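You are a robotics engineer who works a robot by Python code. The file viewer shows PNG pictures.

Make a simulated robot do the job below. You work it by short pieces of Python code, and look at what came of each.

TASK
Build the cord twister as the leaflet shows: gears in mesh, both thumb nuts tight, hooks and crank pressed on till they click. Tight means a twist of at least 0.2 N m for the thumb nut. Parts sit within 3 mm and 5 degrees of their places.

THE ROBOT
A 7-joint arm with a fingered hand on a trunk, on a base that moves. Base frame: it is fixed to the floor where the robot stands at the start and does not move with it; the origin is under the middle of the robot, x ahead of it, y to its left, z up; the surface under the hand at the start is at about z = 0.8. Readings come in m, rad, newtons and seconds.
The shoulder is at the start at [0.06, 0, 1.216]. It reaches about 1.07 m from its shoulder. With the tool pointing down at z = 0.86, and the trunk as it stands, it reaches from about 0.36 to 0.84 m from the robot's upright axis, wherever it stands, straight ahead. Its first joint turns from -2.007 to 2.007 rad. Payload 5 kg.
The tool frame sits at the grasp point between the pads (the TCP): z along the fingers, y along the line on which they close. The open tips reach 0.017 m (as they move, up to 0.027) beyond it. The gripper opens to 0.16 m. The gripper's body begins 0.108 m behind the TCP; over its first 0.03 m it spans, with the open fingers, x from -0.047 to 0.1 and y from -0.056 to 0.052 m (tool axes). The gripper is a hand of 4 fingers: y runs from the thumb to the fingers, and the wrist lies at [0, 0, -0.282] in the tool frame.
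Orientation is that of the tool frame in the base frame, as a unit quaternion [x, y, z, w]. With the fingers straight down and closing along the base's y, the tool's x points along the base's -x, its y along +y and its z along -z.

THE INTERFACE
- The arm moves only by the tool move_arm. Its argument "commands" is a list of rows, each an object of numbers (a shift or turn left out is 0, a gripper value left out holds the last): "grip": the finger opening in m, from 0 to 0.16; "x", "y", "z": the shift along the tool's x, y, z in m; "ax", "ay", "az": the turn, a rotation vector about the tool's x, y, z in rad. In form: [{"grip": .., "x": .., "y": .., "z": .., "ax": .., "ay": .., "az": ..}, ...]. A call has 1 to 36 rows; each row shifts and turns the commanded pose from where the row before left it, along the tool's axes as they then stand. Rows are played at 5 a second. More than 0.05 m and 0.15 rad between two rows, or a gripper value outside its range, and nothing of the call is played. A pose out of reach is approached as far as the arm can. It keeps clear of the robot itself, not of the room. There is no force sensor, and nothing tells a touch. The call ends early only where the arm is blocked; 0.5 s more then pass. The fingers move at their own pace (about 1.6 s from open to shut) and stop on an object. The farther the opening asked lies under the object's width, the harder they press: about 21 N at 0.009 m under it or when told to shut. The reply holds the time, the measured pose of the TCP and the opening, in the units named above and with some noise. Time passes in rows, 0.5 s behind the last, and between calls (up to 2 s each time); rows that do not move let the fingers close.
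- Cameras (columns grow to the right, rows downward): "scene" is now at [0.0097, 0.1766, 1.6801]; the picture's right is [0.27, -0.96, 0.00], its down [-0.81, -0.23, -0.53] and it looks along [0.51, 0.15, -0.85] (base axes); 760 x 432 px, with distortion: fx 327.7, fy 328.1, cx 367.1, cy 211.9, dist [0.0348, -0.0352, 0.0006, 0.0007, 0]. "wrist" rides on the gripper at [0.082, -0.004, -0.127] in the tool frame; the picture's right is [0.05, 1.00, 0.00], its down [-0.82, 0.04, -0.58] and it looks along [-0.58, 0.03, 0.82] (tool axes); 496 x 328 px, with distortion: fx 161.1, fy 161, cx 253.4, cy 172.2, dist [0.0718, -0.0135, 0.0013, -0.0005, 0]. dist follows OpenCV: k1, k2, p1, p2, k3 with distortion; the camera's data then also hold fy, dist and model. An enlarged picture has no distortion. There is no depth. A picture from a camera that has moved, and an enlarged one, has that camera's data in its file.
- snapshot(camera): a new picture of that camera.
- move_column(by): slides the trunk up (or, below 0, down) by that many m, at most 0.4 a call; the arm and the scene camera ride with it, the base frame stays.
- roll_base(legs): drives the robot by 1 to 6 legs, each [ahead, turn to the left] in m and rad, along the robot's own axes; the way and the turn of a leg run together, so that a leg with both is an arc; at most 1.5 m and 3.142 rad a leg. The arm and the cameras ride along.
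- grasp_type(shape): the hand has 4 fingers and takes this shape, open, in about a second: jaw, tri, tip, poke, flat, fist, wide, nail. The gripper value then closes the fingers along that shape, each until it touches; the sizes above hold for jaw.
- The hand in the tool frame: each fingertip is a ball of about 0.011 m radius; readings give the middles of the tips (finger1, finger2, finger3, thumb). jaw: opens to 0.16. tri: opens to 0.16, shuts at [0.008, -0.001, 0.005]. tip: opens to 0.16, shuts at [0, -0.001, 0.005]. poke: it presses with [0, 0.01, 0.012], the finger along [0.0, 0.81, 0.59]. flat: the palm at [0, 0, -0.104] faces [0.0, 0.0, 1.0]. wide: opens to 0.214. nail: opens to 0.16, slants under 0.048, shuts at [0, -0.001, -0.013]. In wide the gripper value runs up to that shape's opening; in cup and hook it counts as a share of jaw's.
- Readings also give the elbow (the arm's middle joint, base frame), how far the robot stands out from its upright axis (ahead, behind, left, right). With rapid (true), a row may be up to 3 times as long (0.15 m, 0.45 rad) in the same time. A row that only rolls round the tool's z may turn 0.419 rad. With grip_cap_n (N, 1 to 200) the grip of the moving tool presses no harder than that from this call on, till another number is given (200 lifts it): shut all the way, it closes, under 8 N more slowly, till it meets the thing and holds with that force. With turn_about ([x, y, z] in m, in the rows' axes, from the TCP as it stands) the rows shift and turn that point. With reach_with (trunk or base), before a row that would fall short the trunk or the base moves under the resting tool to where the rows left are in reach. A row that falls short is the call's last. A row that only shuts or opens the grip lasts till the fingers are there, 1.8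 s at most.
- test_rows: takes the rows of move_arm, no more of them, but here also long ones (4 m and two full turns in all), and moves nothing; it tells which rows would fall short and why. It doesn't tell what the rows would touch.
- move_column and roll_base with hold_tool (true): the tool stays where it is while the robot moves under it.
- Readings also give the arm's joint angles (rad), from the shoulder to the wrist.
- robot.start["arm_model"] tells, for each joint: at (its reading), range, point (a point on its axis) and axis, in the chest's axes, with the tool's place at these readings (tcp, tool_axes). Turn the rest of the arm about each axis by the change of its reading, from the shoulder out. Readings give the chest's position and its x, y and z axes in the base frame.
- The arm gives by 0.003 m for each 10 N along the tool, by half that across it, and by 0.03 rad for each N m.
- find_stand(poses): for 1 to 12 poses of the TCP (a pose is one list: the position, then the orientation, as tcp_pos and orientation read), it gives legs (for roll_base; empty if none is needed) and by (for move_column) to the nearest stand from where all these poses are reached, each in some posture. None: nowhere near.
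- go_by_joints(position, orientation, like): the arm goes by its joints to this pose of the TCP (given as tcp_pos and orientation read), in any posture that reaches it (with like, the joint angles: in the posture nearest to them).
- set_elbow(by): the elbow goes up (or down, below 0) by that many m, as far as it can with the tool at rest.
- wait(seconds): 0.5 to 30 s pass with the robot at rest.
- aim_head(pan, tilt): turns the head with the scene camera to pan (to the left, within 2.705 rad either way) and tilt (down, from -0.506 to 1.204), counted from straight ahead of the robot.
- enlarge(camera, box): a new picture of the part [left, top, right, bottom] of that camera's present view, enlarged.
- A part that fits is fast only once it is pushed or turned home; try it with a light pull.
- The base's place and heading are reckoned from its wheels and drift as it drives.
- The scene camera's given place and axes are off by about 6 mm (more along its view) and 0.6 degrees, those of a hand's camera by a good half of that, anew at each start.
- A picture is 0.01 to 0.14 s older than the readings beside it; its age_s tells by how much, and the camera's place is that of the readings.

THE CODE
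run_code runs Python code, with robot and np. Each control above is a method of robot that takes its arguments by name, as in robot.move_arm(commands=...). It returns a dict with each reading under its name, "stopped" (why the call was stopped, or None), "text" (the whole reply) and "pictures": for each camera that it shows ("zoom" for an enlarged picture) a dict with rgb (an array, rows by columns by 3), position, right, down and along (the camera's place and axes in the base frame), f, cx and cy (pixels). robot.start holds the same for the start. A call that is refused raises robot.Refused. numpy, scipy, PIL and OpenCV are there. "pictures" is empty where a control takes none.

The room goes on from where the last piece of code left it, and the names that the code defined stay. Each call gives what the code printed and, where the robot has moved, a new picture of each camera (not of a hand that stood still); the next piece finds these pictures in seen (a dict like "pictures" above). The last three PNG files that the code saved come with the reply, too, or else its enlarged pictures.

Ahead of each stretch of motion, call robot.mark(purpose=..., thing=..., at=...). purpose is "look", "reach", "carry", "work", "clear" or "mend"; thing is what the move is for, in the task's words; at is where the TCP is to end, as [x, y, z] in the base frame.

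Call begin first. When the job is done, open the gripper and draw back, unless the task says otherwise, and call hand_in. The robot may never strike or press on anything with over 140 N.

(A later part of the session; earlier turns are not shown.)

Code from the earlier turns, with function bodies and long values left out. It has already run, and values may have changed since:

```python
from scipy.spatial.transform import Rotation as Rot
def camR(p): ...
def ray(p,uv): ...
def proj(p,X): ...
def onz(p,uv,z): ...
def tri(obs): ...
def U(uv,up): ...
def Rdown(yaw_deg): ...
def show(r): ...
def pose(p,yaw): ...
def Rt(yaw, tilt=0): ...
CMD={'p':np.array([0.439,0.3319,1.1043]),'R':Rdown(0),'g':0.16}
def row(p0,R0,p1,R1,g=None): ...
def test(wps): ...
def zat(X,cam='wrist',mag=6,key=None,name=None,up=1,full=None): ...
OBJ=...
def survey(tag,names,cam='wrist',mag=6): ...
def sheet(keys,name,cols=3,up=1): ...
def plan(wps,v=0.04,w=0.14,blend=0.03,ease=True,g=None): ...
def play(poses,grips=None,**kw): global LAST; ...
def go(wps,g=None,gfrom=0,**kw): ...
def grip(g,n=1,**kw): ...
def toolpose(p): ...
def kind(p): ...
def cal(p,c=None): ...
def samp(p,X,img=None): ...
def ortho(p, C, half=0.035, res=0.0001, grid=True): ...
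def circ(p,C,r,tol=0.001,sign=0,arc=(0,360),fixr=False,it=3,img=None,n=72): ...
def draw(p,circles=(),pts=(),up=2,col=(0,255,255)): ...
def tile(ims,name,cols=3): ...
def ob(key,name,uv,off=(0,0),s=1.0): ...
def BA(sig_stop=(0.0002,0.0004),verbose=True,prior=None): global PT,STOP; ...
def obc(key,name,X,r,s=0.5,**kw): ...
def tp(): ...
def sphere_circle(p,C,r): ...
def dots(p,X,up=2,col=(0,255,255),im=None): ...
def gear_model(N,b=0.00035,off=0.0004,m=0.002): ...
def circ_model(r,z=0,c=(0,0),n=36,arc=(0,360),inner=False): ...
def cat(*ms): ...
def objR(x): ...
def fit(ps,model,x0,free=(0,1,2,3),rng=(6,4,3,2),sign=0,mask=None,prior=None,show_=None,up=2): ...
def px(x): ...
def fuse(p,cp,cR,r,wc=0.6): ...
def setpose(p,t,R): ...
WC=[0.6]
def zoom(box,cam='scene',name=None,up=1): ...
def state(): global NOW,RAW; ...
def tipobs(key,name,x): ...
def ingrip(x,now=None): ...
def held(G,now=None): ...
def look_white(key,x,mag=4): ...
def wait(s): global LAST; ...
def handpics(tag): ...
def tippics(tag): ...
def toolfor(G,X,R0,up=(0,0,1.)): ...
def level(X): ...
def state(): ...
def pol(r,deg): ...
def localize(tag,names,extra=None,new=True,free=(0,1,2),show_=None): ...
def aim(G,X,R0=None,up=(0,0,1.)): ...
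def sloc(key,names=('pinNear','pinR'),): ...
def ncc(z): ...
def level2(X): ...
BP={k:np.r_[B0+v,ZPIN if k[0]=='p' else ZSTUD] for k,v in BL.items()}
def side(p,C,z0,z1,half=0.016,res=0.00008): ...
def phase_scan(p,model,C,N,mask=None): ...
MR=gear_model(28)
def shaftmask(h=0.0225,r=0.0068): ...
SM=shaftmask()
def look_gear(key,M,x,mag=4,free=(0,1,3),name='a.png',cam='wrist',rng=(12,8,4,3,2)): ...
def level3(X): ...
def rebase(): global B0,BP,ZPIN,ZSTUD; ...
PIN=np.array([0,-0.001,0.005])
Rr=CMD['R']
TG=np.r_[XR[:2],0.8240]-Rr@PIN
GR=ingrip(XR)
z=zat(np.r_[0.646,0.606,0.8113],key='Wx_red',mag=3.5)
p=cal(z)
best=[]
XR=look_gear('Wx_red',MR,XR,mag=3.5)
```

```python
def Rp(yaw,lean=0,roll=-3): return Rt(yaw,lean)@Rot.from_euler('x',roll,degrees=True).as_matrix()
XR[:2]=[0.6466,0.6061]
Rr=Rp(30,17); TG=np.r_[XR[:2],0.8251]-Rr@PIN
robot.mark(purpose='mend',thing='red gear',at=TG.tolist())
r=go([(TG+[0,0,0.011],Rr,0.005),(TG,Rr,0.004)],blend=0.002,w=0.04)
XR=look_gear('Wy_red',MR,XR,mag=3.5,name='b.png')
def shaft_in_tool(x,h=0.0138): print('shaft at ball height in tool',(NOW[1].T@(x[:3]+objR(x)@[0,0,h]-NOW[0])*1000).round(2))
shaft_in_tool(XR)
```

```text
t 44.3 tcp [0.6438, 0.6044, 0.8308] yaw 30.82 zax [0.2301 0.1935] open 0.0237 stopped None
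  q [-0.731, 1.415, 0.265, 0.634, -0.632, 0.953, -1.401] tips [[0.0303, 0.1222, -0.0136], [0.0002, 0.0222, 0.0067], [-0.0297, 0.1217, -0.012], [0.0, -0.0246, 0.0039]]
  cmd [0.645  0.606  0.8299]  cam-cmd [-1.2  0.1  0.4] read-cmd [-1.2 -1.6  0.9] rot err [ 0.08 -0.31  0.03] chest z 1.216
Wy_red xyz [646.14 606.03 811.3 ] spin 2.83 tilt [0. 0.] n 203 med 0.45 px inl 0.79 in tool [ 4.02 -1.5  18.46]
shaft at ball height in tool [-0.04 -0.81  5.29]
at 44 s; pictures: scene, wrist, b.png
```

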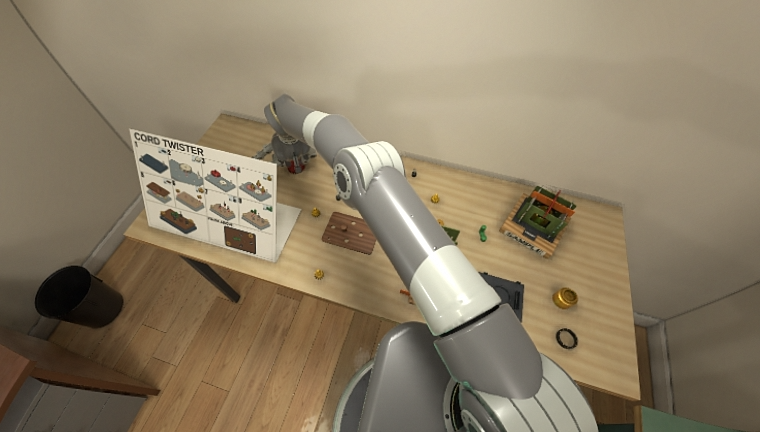

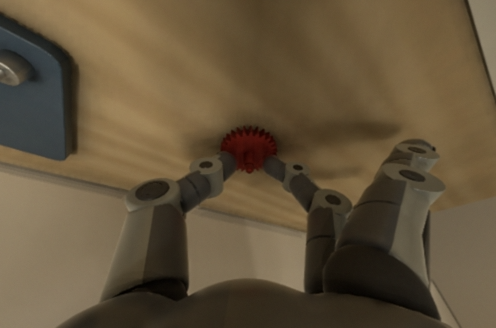

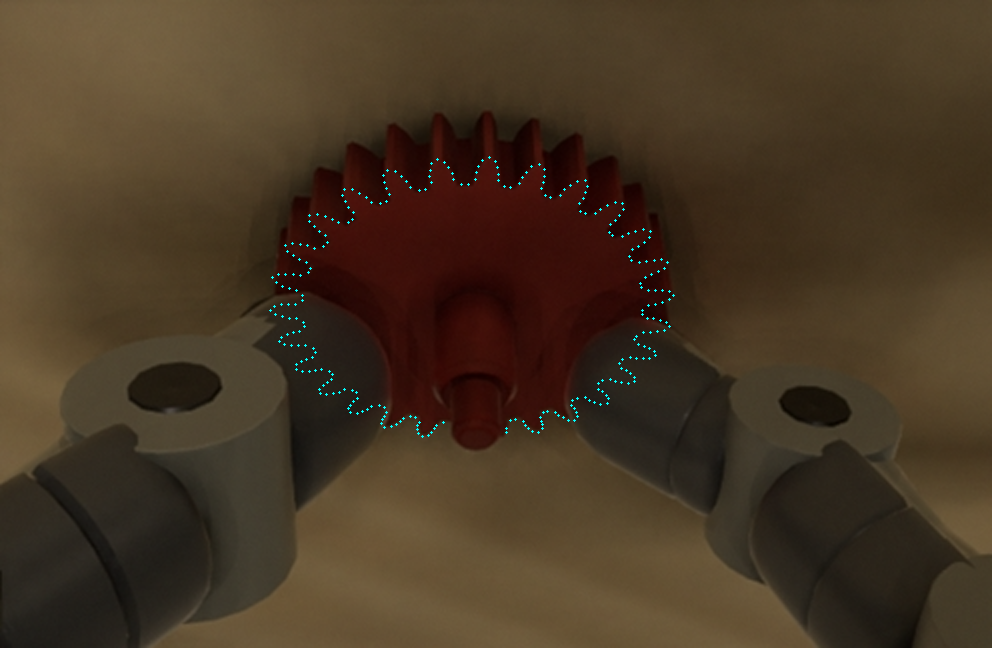

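```python
r=grip(0.0,n=4,grip_cap_n=6)
XR=look_gear('Wz_red',MR,XR,mag=3.5); shaft_in_tool(XR)
x=look_gear('Wz_red',MR,XR,mag=3.5,free=(0,1,2,3,4,5),name=None)
```

```text
t 46.2 tcp [0.6438, 0.6046, 0.8305] yaw 30.82 zax [0.2301 0.1935] open 0.013 stopped None
  q [-0.731, 1.417, 0.267, 0.63, -0.63, 0.955, -1.401] tips [[0.0303, 0.103, 0.0011], [0.0009, 0.0136, 0.0046], [-0.0305, 0.1049, -0.0006], [0.0003, -0.0167, 0.0027]]
  cmd [0.645  0.606  0.8299]  cam-cmd [-1.2  0.3  0. ] read-cmd [-1.2 -1.4  0.6] rot err [ 0.1  -0.26  0.03] chest z 1.2159
Wz_red xyz [648.09 605.97 811.3 ] spin -0.97 tilt [0. 0.] n 202 med 0.38 px inl 0.87 in tool [ 2.44 -2.62 18.75]
shaft at ball height in tool [-1.62 -1.93  5.58]
Wz_red xyz [648.3  606.15 810.99] spin -1.00 tilt [-0.23  0.01] n 193 med 0.34 px inl 0.87 in tool [ 2.26 -2.59 19.13]
at 46 s; pictures: scene, wrist, a.png
```

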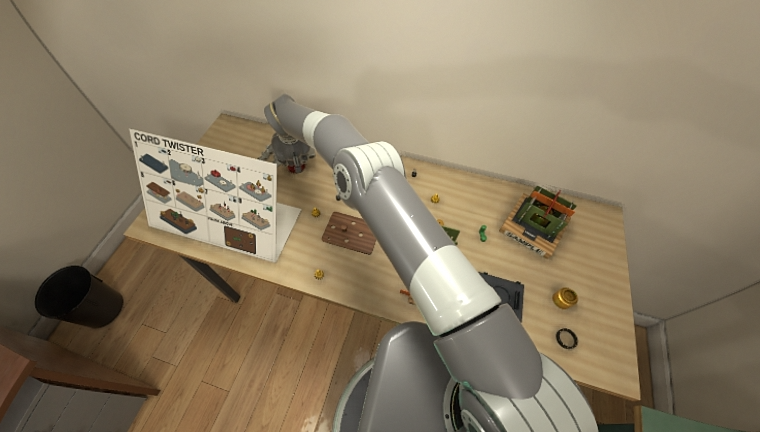

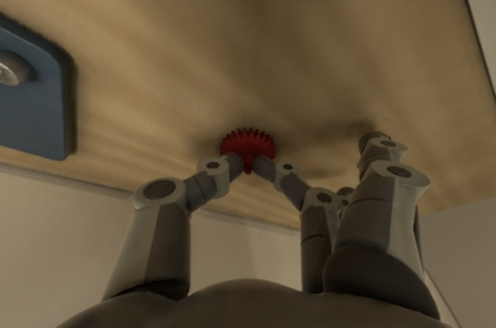

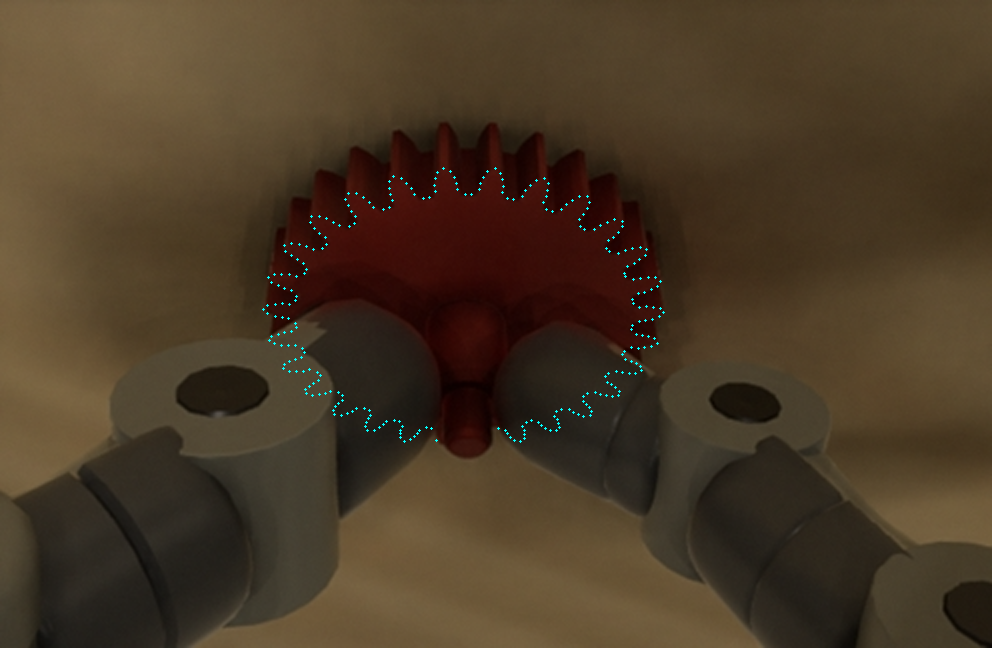

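```python
GR=ingrip(XR)
robot.mark(purpose='carry',thing='red gear',at=[0.687,0.413,0.842])
r=go([(CMD['p']+[0,0,0.010],CMD['R'],0.005)],ease=False)
XR2=look_gear('Waa_red',MR,held(GR),mag=3.5,free=(0,1,2,3,4,5)); shaft_in_tool(XR2)
```

```text
t 47.1 tcp [0.6445, 0.6062, 0.8386] yaw 30.91 zax [0.2304 0.1918] open 0.0108 stopped None
  q [-0.73, 1.398, 0.267, 0.646, -0.63, 0.96, -1.403] tips [[0.0303, 0.1051, -0.0013], [0.0003, 0.0107, 0.0052], [-0.0297, 0.1125, -0.0049], [-0.0005, -0.0158, 0.0033]]
  cmd [0.645  0.606  0.8399]  cam-cmd [-1.5  0.2 -0.4] read-cmd [-0.5  0.2 -1.3] rot err [ 0.21 -0.21 -0.01] chest z 1.2159
Waa_red xyz [648.02 606.62 820.54] spin 0.28 tilt [-1.53  0.31] n 123 med 0.55 px inl 0.63 in tool [ 2.48 -2.27 19.06]
shaft at ball height in tool [-1.82 -1.3   5.98]
at 47 s; pictures: scene, wrist, a.png
```

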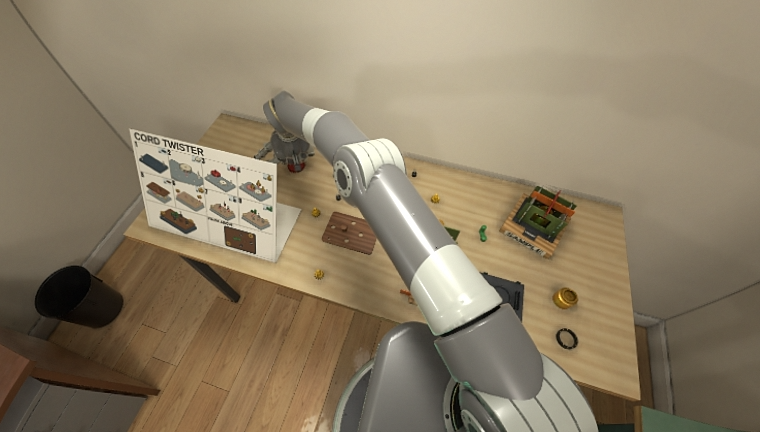

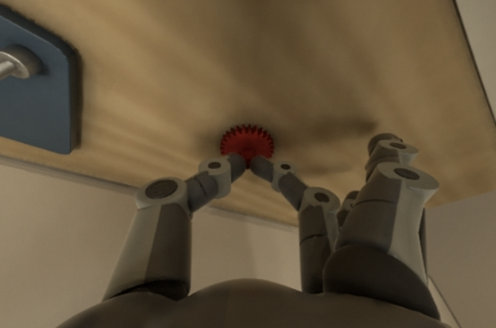

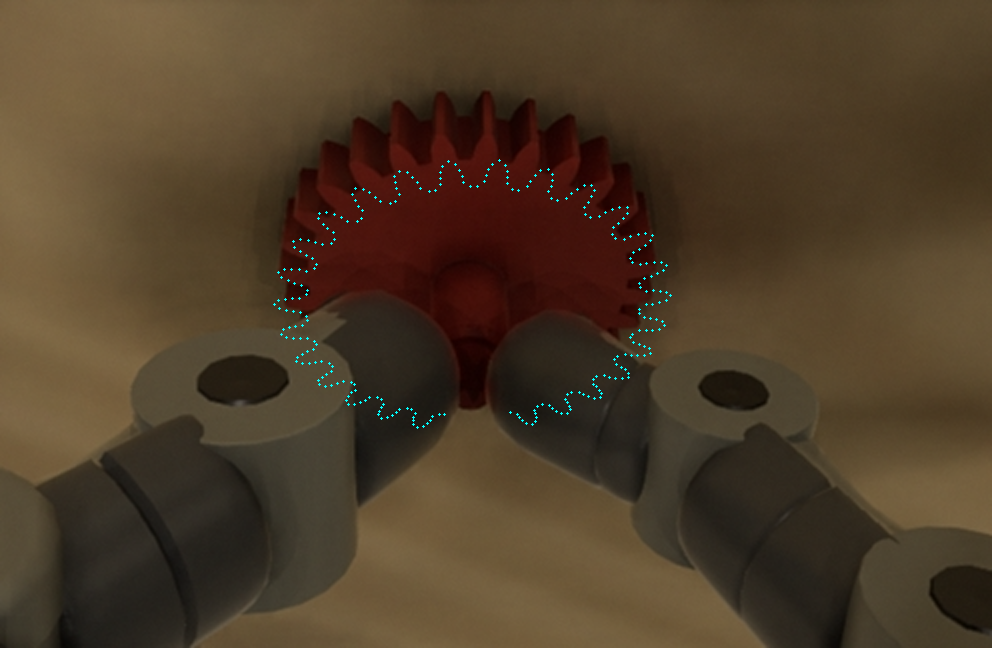

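```python
robot.mark(purpose='mend',thing='red gear',at=[0.647,0.606,0.827])
r=grip(0.016)
XR=look_gear('Wab_red',MR,np.r_[XR[:2],0.8113,XR[3],0,0],mag=3.5,name=None)
x=look_gear('Wab_red',MR,XR,mag=3.5,free=(0,1,2,3,4,5),name='b.png')
xy=(XR[:2]+x[:2])/2
Rr=CMD['R']; TG=np.r_[xy,0.8215]-Rr@PIN+[0.0005,0,0]
r=go([(TG+[0,0,0.013],Rr,0.005),(TG,Rr,0.004)],blend=0.002)
WC[0]=0.2; state()
XR=look_gear('Wac_red',MR,XR,mag=3.5); shaft_in_tool(XR,0.011)
x=look_gear('Wac_red',MR,XR,mag=3.5,free=(0,1,2,3,4,5),name=None)
```

```text
t 47.9 tcp [0.6445, 0.6061, 0.8387] yaw 30.91 zax [0.2304 0.1918] open 0.017 stopped None
  q [-0.73, 1.398, 0.267, 0.646, -0.63, 0.96, -1.403] tips [[0.0297, 0.1243, -0.0145], [0.0, 0.0183, 0.0055], [-0.03, 0.124, -0.0146], [-0.0003, -0.0201, 0.0043]]
  cmd [0.645  0.606  0.8399]  cam-cmd [-1.6  0.1 -0.4] read-cmd [-0.5  0.1 -1.2] rot err [ 0.2  -0.21 -0.01] chest z 1.2159
Wab_red xyz [649.38 607.04 811.3 ] spin 0.84 tilt [0. 0.] n 154 med 0.67 px inl 0.55 in tool [ 3.83 -3.05 28.3 ]
Wab_red xyz [651.19 608.19 811.88] spin 1.03 tilt [-0.23  0.2 ] n 208 med 0.28 px inl 0.89 in tool [ 1.62 -2.96 28.38]
t 49.7 tcp [0.649, 0.6065, 0.8303] yaw 30.64 zax [0.2325 0.1858] open 0.0168 stopped None
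  q [-0.742, 1.457, 0.262, 0.546, -0.635, 1.009, -1.436] tips [[0.0297, 0.1243, -0.0145], [0.0, 0.0183, 0.0055], [-0.0296, 0.1252, -0.0149], [-0.0004, -0.0197, 0.0038]]
  cmd [0.6491 0.6075 0.8263]  cam-cmd [ 1.2 -0.6  4.9] read-cmd [-0.1 -1.   4. ] rot err [-0.22 -0.38 -0.1 ] chest z 1.2155
  cmd [0.6491 0.6075 0.8263]  cam-cmd [ 1.2 -0.6  4.9] read-cmd [-0.1 -1.   4. ] rot err [-0.22 -0.38 -0.1 ] chest z 1.2155
Wac_red xyz [649.66 608.67 811.3 ] spin 1.07 tilt [0. 0.] n 196 med 0.46 px inl 0.77 in tool [ 4.53  0.65 18.07]
shaft at ball height in tool [1.29 1.14 7.57]
Wac_red xyz [650.51 609.28 810.28] spin 1.08 tilt [-0.13  0.12] n 199 med 0.27 px inl 0.83 in tool [ 3.83  0.69 19.36]
at 50 s; pictures: scene, wrist, b.png, a.png
```

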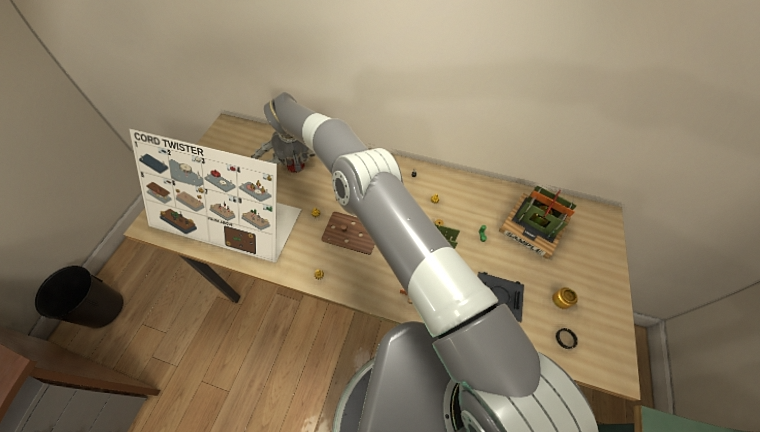

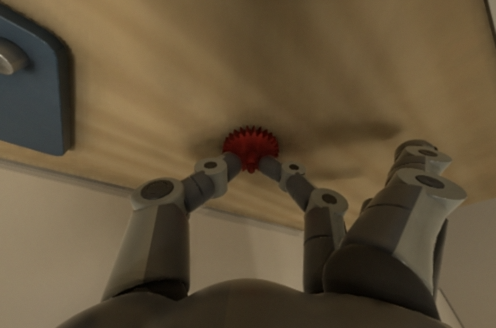

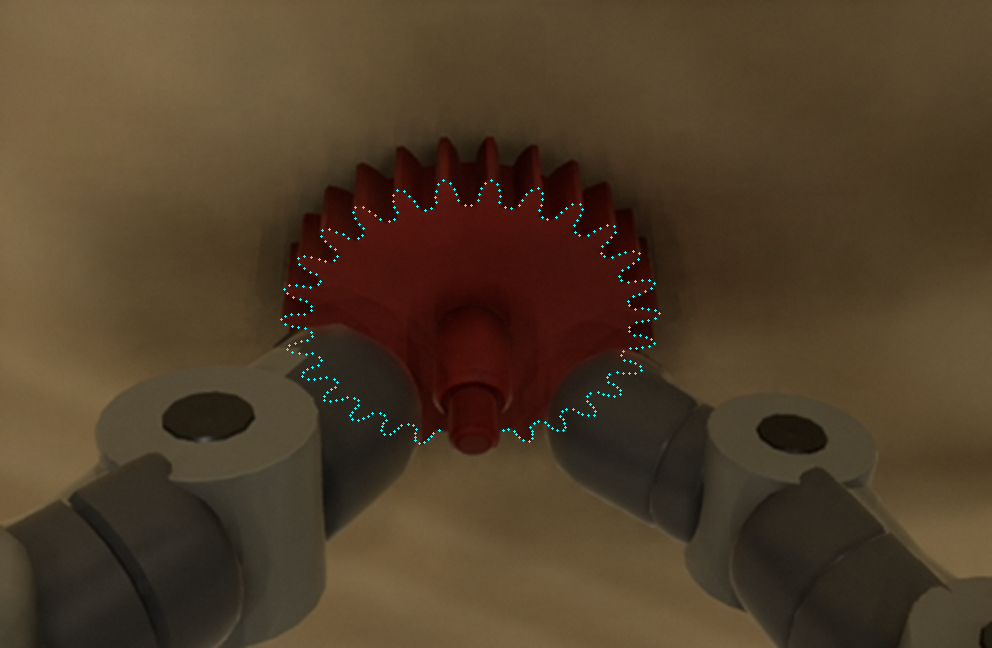

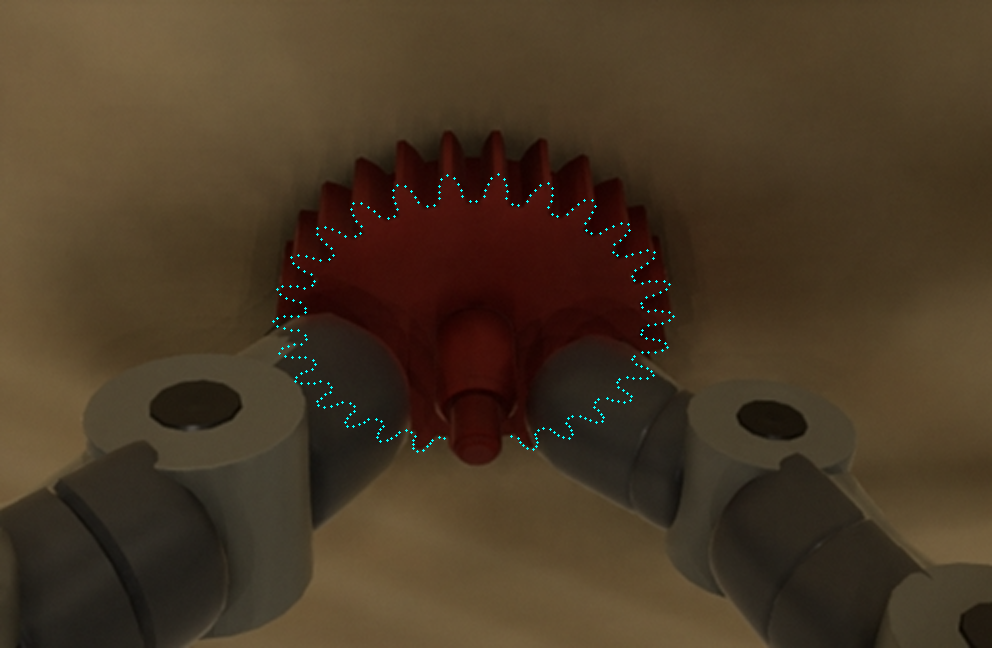

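```python
WC[0]=0.6
XR[:2]=[0.6503,0.6088]
PINN=np.array([0,-0.0008,-0.013])
Rr=Rp(30,16,-2); TG=np.r_[XR[:2],0.8240]-Rr@PINN
robot.mark(purpose='mend',thing='red gear',at=TG.tolist())
r=go([(np.r_[TG[:2],0.858],Rr,0.015)])
LAST=robot.grasp_type(shape='nail')
r=grip(0.017,n=2,grip_cap_n=20)
XR=look_gear('Wad_red',MR,XR,mag=3.5)
x=look_gear('Wad_red',MR,XR,mag=3.5,free=(0,1,2,3,4,5),name=None)
tippics('ad')
```

```text
t 51.0 tcp [0.6519, 0.6135, 0.8566] yaw 30.82 zax [0.2212 0.1672] open 0.0158 stopped None
  q [-0.766, 1.48, 0.25, 0.417, -0.651, 1.154, -1.513] tips [[0.0297, 0.1243, -0.0145], [0.0, 0.0183, 0.0055], [-0.0296, 0.1252, -0.0149], [-0.0004, -0.0197, 0.0038]]
  cmd [0.6528 0.6117 0.858 ]  cam-cmd [-1.6  0.4 -0.6] read-cmd [-0.9  1.8 -1.4] rot err [-0.08 -0.02  0.29] chest z 1.2159
t 55.6 tcp [0.6522, 0.6129, 0.8554] yaw 30.67 zax [0.22   0.1645] open 0.0167 stopped None
  q [-0.766, 1.478, 0.25, 0.421, -0.651, 1.152, -1.511] tips [[0.0302, 0.125, -0.0154], [-0.0003, 0.0175, -0.0122], [-0.0298, 0.1214, -0.0112], [0.0005, -0.0202, -0.0135]]
  cmd [0.6528 0.6117 0.858 ]  cam-cmd [-1.2 -0.3 -0.7] read-cmd [-0.6  1.2 -2.6] rot err [-0.12 -0.05  0.2 ] chest z 1.2159
Wad_red xyz [651.65 609.49 811.3 ] spin 1.10 tilt [0. 0.] n 305 med 0.32 px inl 0.90 in tool [14.44 -3.14 43.67]
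Wad_red xyz [651.1  609.15 812.18] spin 1.13 tilt [-0.06  0.25] n 306 med 0.24 px inl 0.96 in tool [14.82 -3.12 42.65]
at 56 s; pictures: scene, wrist, a.png, b.png
```

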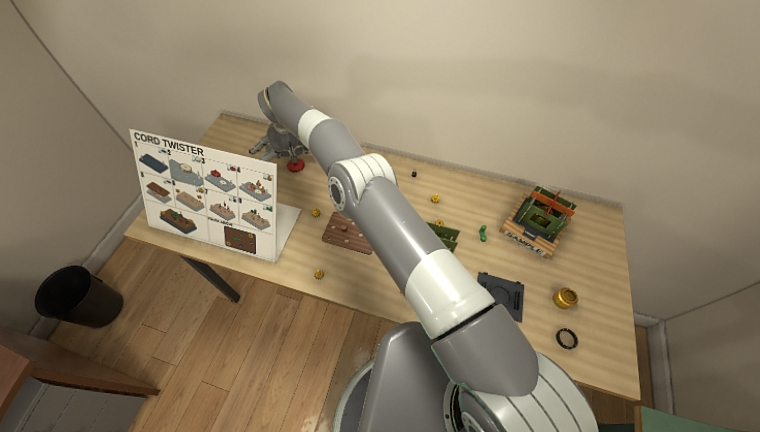

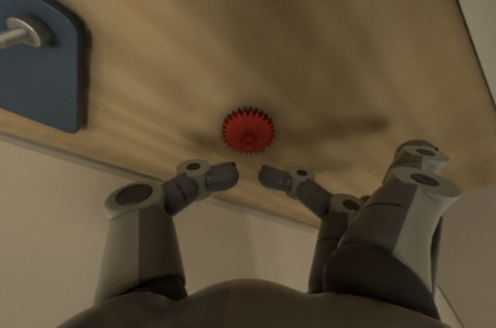

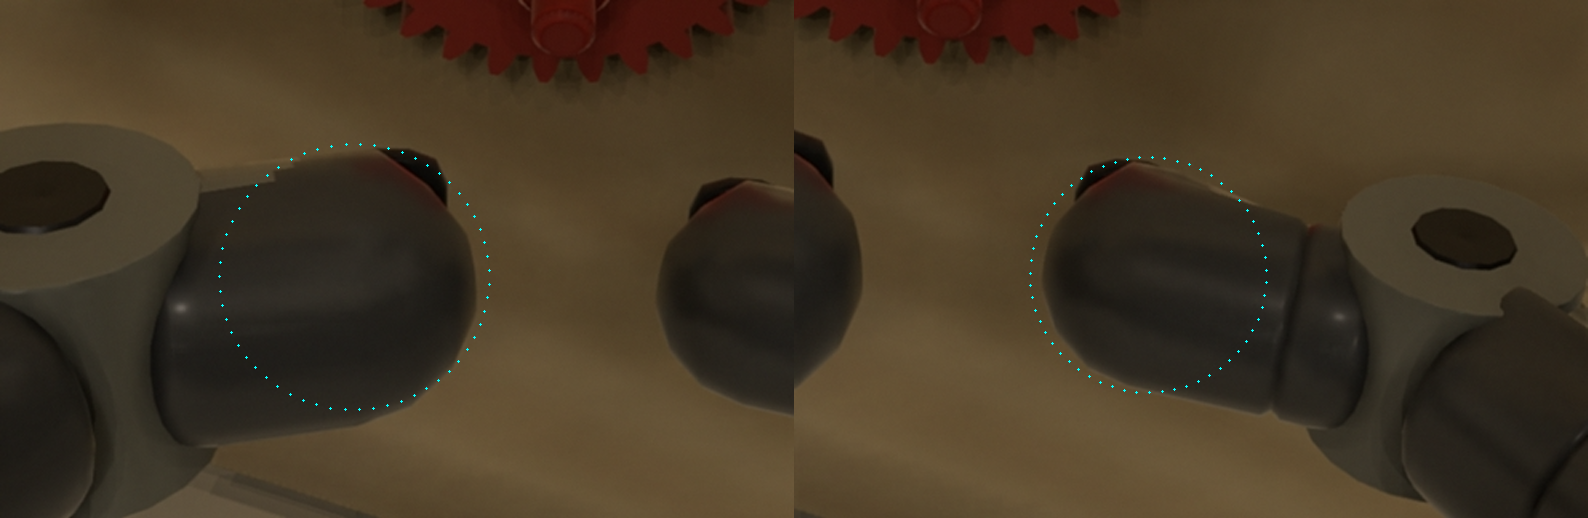

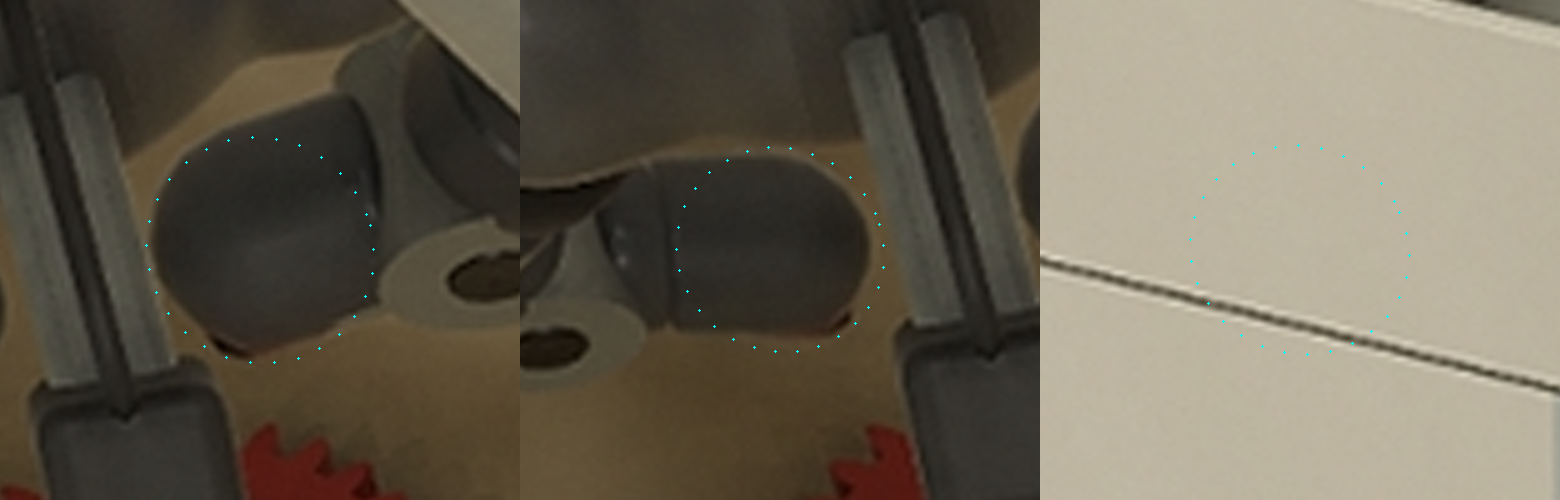

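```python
XR[:2]=[0.6509,0.6091]
Rr=CMD['R']; TG=np.r_[XR[:2],0.8228]-Rr@PINN
r=go([(TG+[0,0,0.024],Rr,0.012),(TG+[0,0,0.006],Rr,0.008),(TG,Rr,0.003)],blend=0.002)
WC[0]=0.2; state()
XR=look_gear('Wae_red',MR,XR,mag=3.5); shaft_in_tool(XR,0.012)
x=look_gear('Wae_red',MR,XR,mag=3.5,free=(0,1,2,3,4,5),name=None); shaft_in_tool(x,0.012)
```

```text
t 57.8 tcp [0.651, 0.6105, 0.8101] yaw 30.78 zax [0.2211 0.1751] open 0.0172 stopped None
  q [-0.771, 1.576, 0.262, 0.339, -0.653, 1.126, -1.513] tips [[0.0302, 0.125, -0.0154], [0.0005, 0.0194, -0.0122], [-0.03, 0.1224, -0.0127], [0.0005, -0.0202, -0.0135]]
  cmd [0.6534 0.612  0.8103]  cam-cmd [-4.5 -0.3  1.5] read-cmd [-2.4 -1.5 -0.2] rot err [ 0.25 -0.11  0.27] chest z 1.2127
  cmd [0.6534 0.612  0.8103]  cam-cmd [-4.5 -0.3  1.5] read-cmd [-2.4 -1.5 -0.2] rot err [ 0.25 -0.11  0.27] chest z 1.2127
Wae_red xyz [651.23 609.81 811.3 ] spin 1.21 tilt [0. 0.] n 185 med 0.33 px inl 0.88 in tool [ 0.06 -1.52 -0.57]
shaft at ball height in tool [ -3.28  -1.08 -12.09]
Wae_red xyz [651.32 609.89 811.13] spin 1.18 tilt [-0.11  0.  ] n 191 med 0.30 px inl 0.87 in tool [-0.   -1.5  -0.37]
shaft at ball height in tool [ -3.36  -1.04 -11.88]
at 58 s; pictures: scene, wrist, a.png
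```

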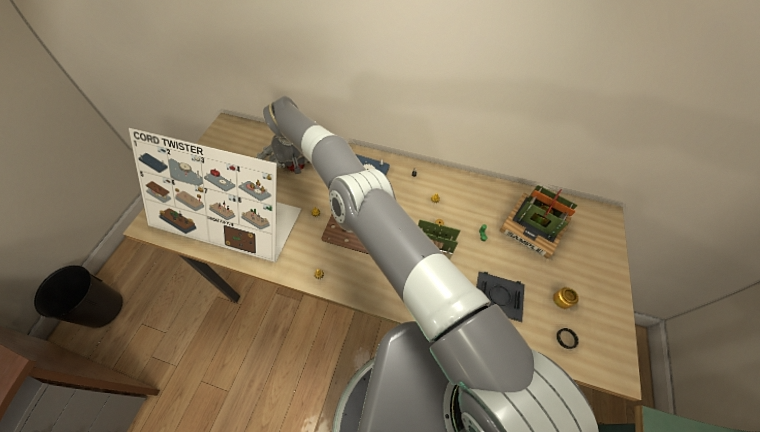

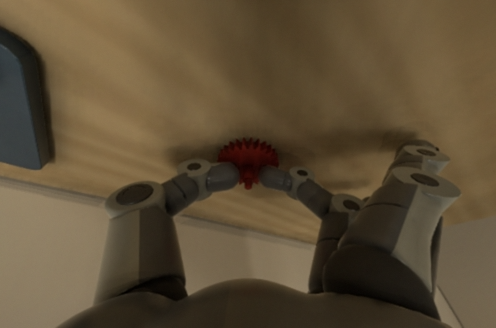

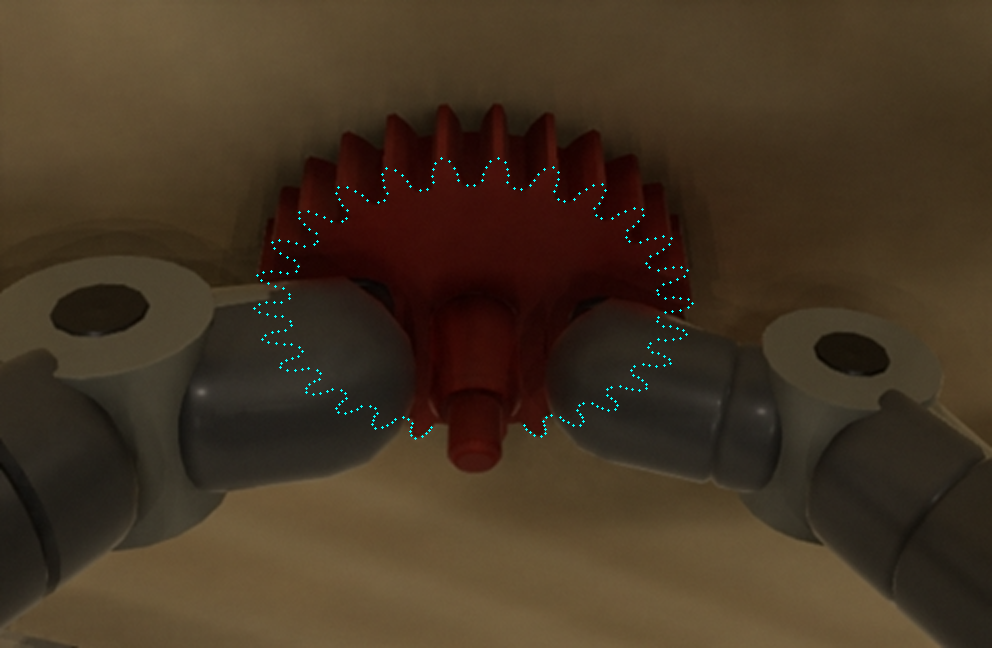

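```python
Rr=Rp(30,19,-2); TG=np.r_[0.6511,0.6094,0.8232]-Rr@PINN
R1=Rp(30,17.5,-2); T1=np.r_[0.6511,0.6094,0.8258]-R1@PINN
r=play([(T1,R1),(TG+[0,0,0.003],Rr),(TG+[0,0,0.0015],Rr),(TG,Rr)])
XR=look_gear('Waf_red',MR,XR,mag=3.5); shaft_in_tool(XR,0.012)
x=look_gear('Waf_red',MR,XR,mag=3.5,free=(0,1,2,3,4,5),name=None); shaft_in_tool(x,0.012)
```

```text
t 59.1 tcp [0.6541, 0.613, 0.81] yaw 30.73 zax [0.263  0.1901] open 0.0179 stopped None
  q [-0.757, 1.504, 0.255, 0.496, -0.651, 0.983, -1.414] tips [[0.0302, 0.125, -0.0154], [0.0005, 0.0194, -0.0122], [-0.03, 0.1224, -0.0127], [0.0001, -0.0213, -0.0153]]
  cmd [0.6541 0.6126 0.8109]  cam-cmd [-0.7  0.1 -0.3] read-cmd [-0.   0.4 -0.9] rot err [-0.24  0.13  0.15] chest z 1.2127
Waf_red xyz [650.88 609.14 811.3 ] spin 1.15 tilt [0. 0.] n 188 med 0.35 px inl 0.87 in tool [ 3.9  -1.61 -2.3 ]
shaft at ball height in tool [  0.02  -1.23 -13.65]
Waf_red xyz [651.19 609.35 810.96] spin 1.13 tilt [0.   0.01] n 183 med 0.28 px inl 0.87 in tool [ 3.66 -1.6  -1.86]
shaft at ball height in tool [ -0.22  -1.23 -13.21]
at 59 s; pictures: scene, wrist, a.png
```

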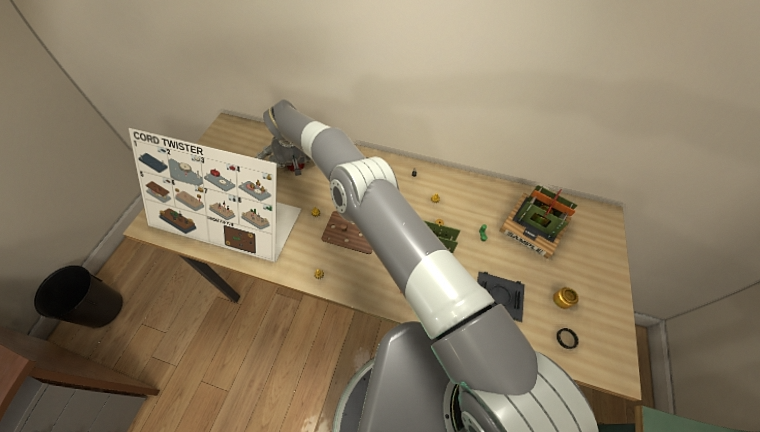

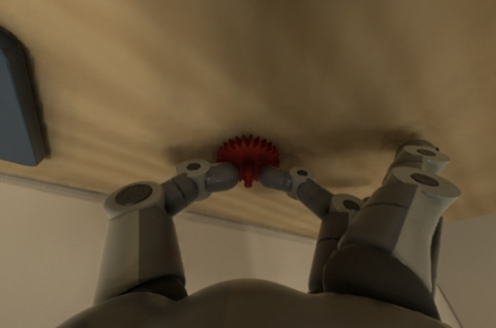

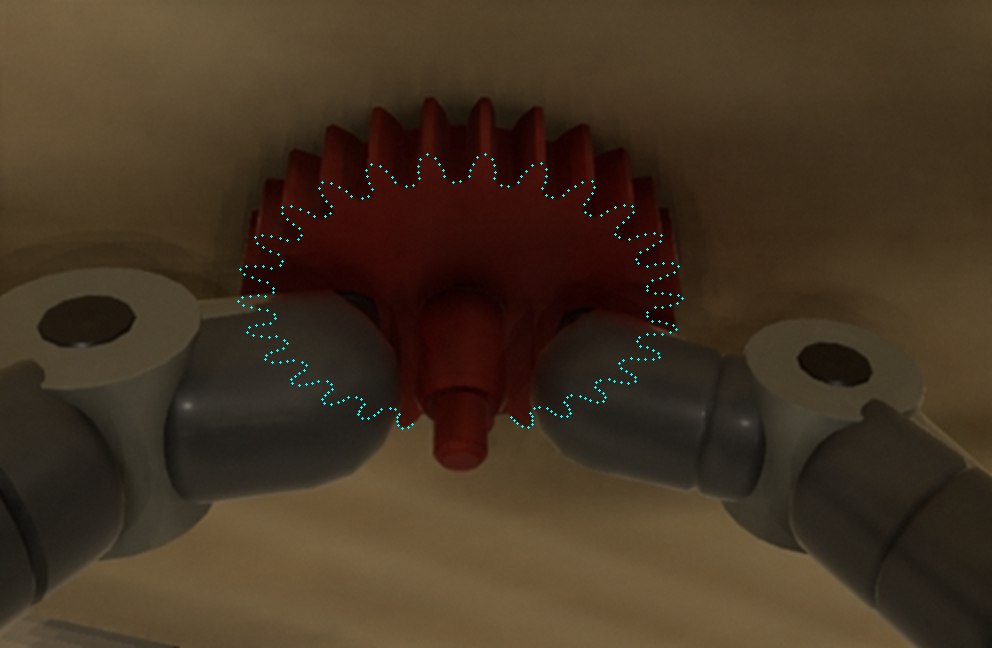

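```python
r=grip(0.0,n=4,grip_cap_n=3)
XR=look_gear('Wag_red',MR,XR,mag=3.5,name='b.png'); shaft_in_tool(XR,0.012)
GR=ingrip(XR)
if r['opening']<0.0145:
    WC[0]=0.4
    robot.mark(purpose='carry',thing='red gear',at=[0.69,0.416,0.824])
    r=go([(CMD['p']+[0,0,0.009],CMD['R'],0.0045)],ease=False)
    XR2=look_gear('Wah_red',MR,held(GR),mag=3.5,free=(0,1,2,3,4,5)); shaft_in_tool(XR2,0.012)
```

```text
t 60.6 tcp [0.6538, 0.6127, 0.8099] yaw 30.62 zax [0.2615 0.1894] open 0.0093 stopped None
  q [-0.756, 1.501, 0.257, 0.504, -0.649, 0.976, -1.41] tips [[0.0312, 0.1133, -0.0056], [-0.0007, 0.0147, -0.0116], [-0.0303, 0.1167, -0.0076], [0.0002, -0.0179, -0.015]]
  cmd [0.6541 0.6126 0.8109]  cam-cmd [-0.9 -0.  -0.3] read-cmd [-0.3  0.1 -1. ] rot err [-0.14  0.21  0.13] chest z 1.2127
Wag_red xyz [650.63 609.17 811.3 ] spin 1.21 tilt [0. 0.] n 183 med 0.33 px inl 0.86 in tool [ 3.79 -1.41 -2.3 ]
shaft at ball height in tool [ -0.08  -1.02 -13.66]
t 61.4 tcp [0.653, 0.6134, 0.8192] yaw 30.84 zax [0.261  0.1899] open 0.0085 stopped None
  q [-0.754, 1.478, 0.253, 0.529, -0.651, 0.976, -1.407] tips [[0.0302, 0.1111, -0.0036], [-0.0007, 0.0147, -0.0116], [-0.0298, 0.1117, -0.0039], [0.0002, -0.0182, -0.0135]]
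  cmd [0.6541 0.6126 0.8199]  cam-cmd [-1.5  0.7 -0.5] read-cmd [-1.1  0.8 -0.7] rot err [-0.26  0.17  0.19] chest z 1.2127
Wah_red xyz [650.76 609.84 820.07] spin 1.72 tilt [ 0.87 -0.54] n 212 med 0.40 px inl 0.81 in tool [ 3.48 -1.4  -1.77]
shaft at ball height in tool [ -0.21  -1.12 -13.18]
at 61 s; pictures: scene, wrist, b.png, a.png
```

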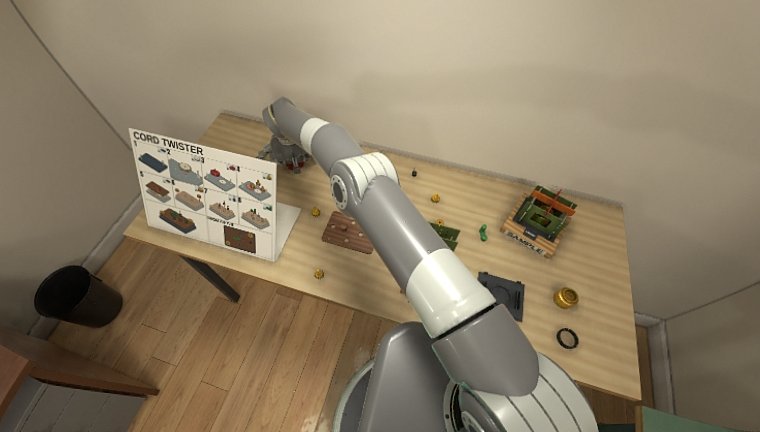

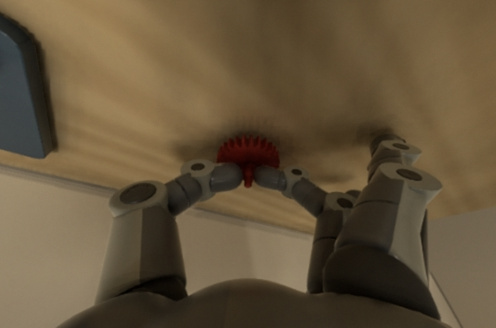

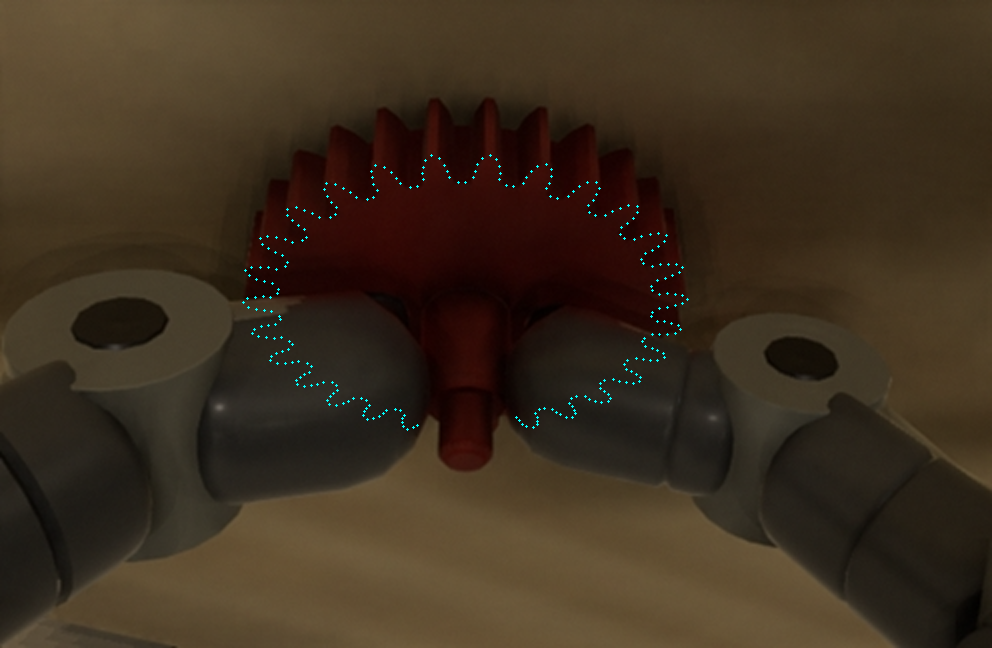

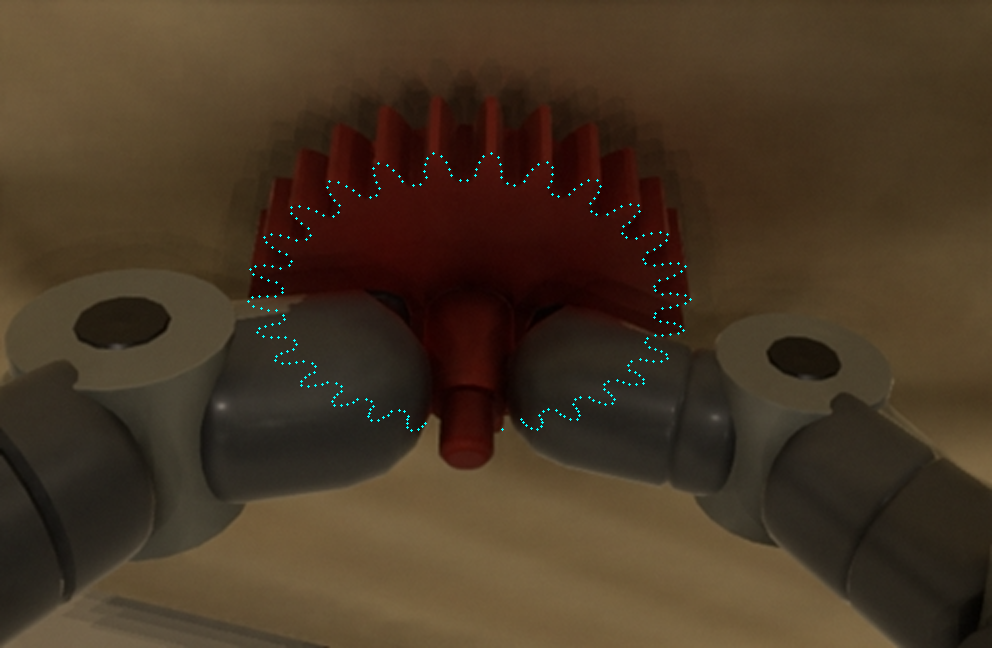

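```python
def meshphase(phW,theta,N): return (theta+180-(phW-theta)*24/N+180/N)%(360/N)
def wrap(a,per): return (a+per/2)%per-per/2
def Rz(deg): return Rot.from_euler('z',deg,degrees=True).as_matrix()
PHW=-1.85
WC[0]=0.5
GR=ingrip(XR2); GR=(np.array([3.6,-1.4,-1.95])/1000,GR[1])
want=meshphase(PHW,84.0,28); dy=wrap(want-np.degrees(XR2[3]),360/28)-360/28; print('want',want,'turn',dy)
T,R=toolfor(GR,np.r_[BP['pinR'][:2],0.8385],Rz(dy)@NOW[1]); print(T,px(held(GR,(T,R))))
robot.mark(purpose='carry',thing='red gear',at=(T-[0,0,0.014]).tolist())
r=go([(np.r_[CMD['p'][:2]-[0.004,0.006],0.874],CMD['R'],0.02),(np.r_[T[:2],0.874],R,0.03),(T+[0,0,0.008],R,0.012),(T,R,0.005)],blend=0.018)
ims=[]; d=localize('ai',['pinNear','pinEnd','stud1'],show_=ims); tile(ims,'b.png')
XR2=look_gear('Wai_red',MR,held(GR),mag=3.5,free=(0,1,2,3,4,5)); print('gear off the pin',(XR2[:3]-d-BP['pinR'])*1000, 'held model',(held(GR)[:3]-d-BP['pinR'])*1000)
z=zat(OBJ['base'],cam='scene',key='Sai_base',name='c.png',up=1.5)
```

```text
want 9.728571428571435 turn -17.70141480510215
[0.6917 0.4157 0.8378] xyz [688.09 413.38 838.5 ] spin -15.99 tilt [-0.  0.]
t 64.5 tcp [0.6916, 0.416, 0.8362] yaw 13.25 zax [0.2956 0.0934] open 0.0084 stopped None
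  q [-0.52, 1.121, 0.164, 1.237, -0.628, 0.611, -1.004] tips [[0.0302, 0.1111, -0.0036], [-0.0007, 0.0147, -0.0116], [-0.0298, 0.1117, -0.0039], [0.0002, -0.0182, -0.0135]]
  cmd [0.6917 0.4157 0.8378]  cam-cmd [-0.9 -0.7 -1.2] read-cmd [-0.1  0.3 -1.6] rot err [-0.03 -0.17  0.01] chest z 1.2177
base seen shifted by mm [-0.2891  0.1714  0.141 ] n 71 med 0.38 px inl 0.86
Wai_red xyz [687.87 413.37 837.78] spin -15.68 tilt [0.49 0.18] n 207 med 0.39 px inl 0.84 in tool [ 3.56 -1.32 -1.92]
gear off the pin [ 0.066  -0.1834 16.2813] held model [ 0.0362 -0.2777 16.2948]
at 65 s; pictures: scene, wrist, b.png, a.png, c.png
```

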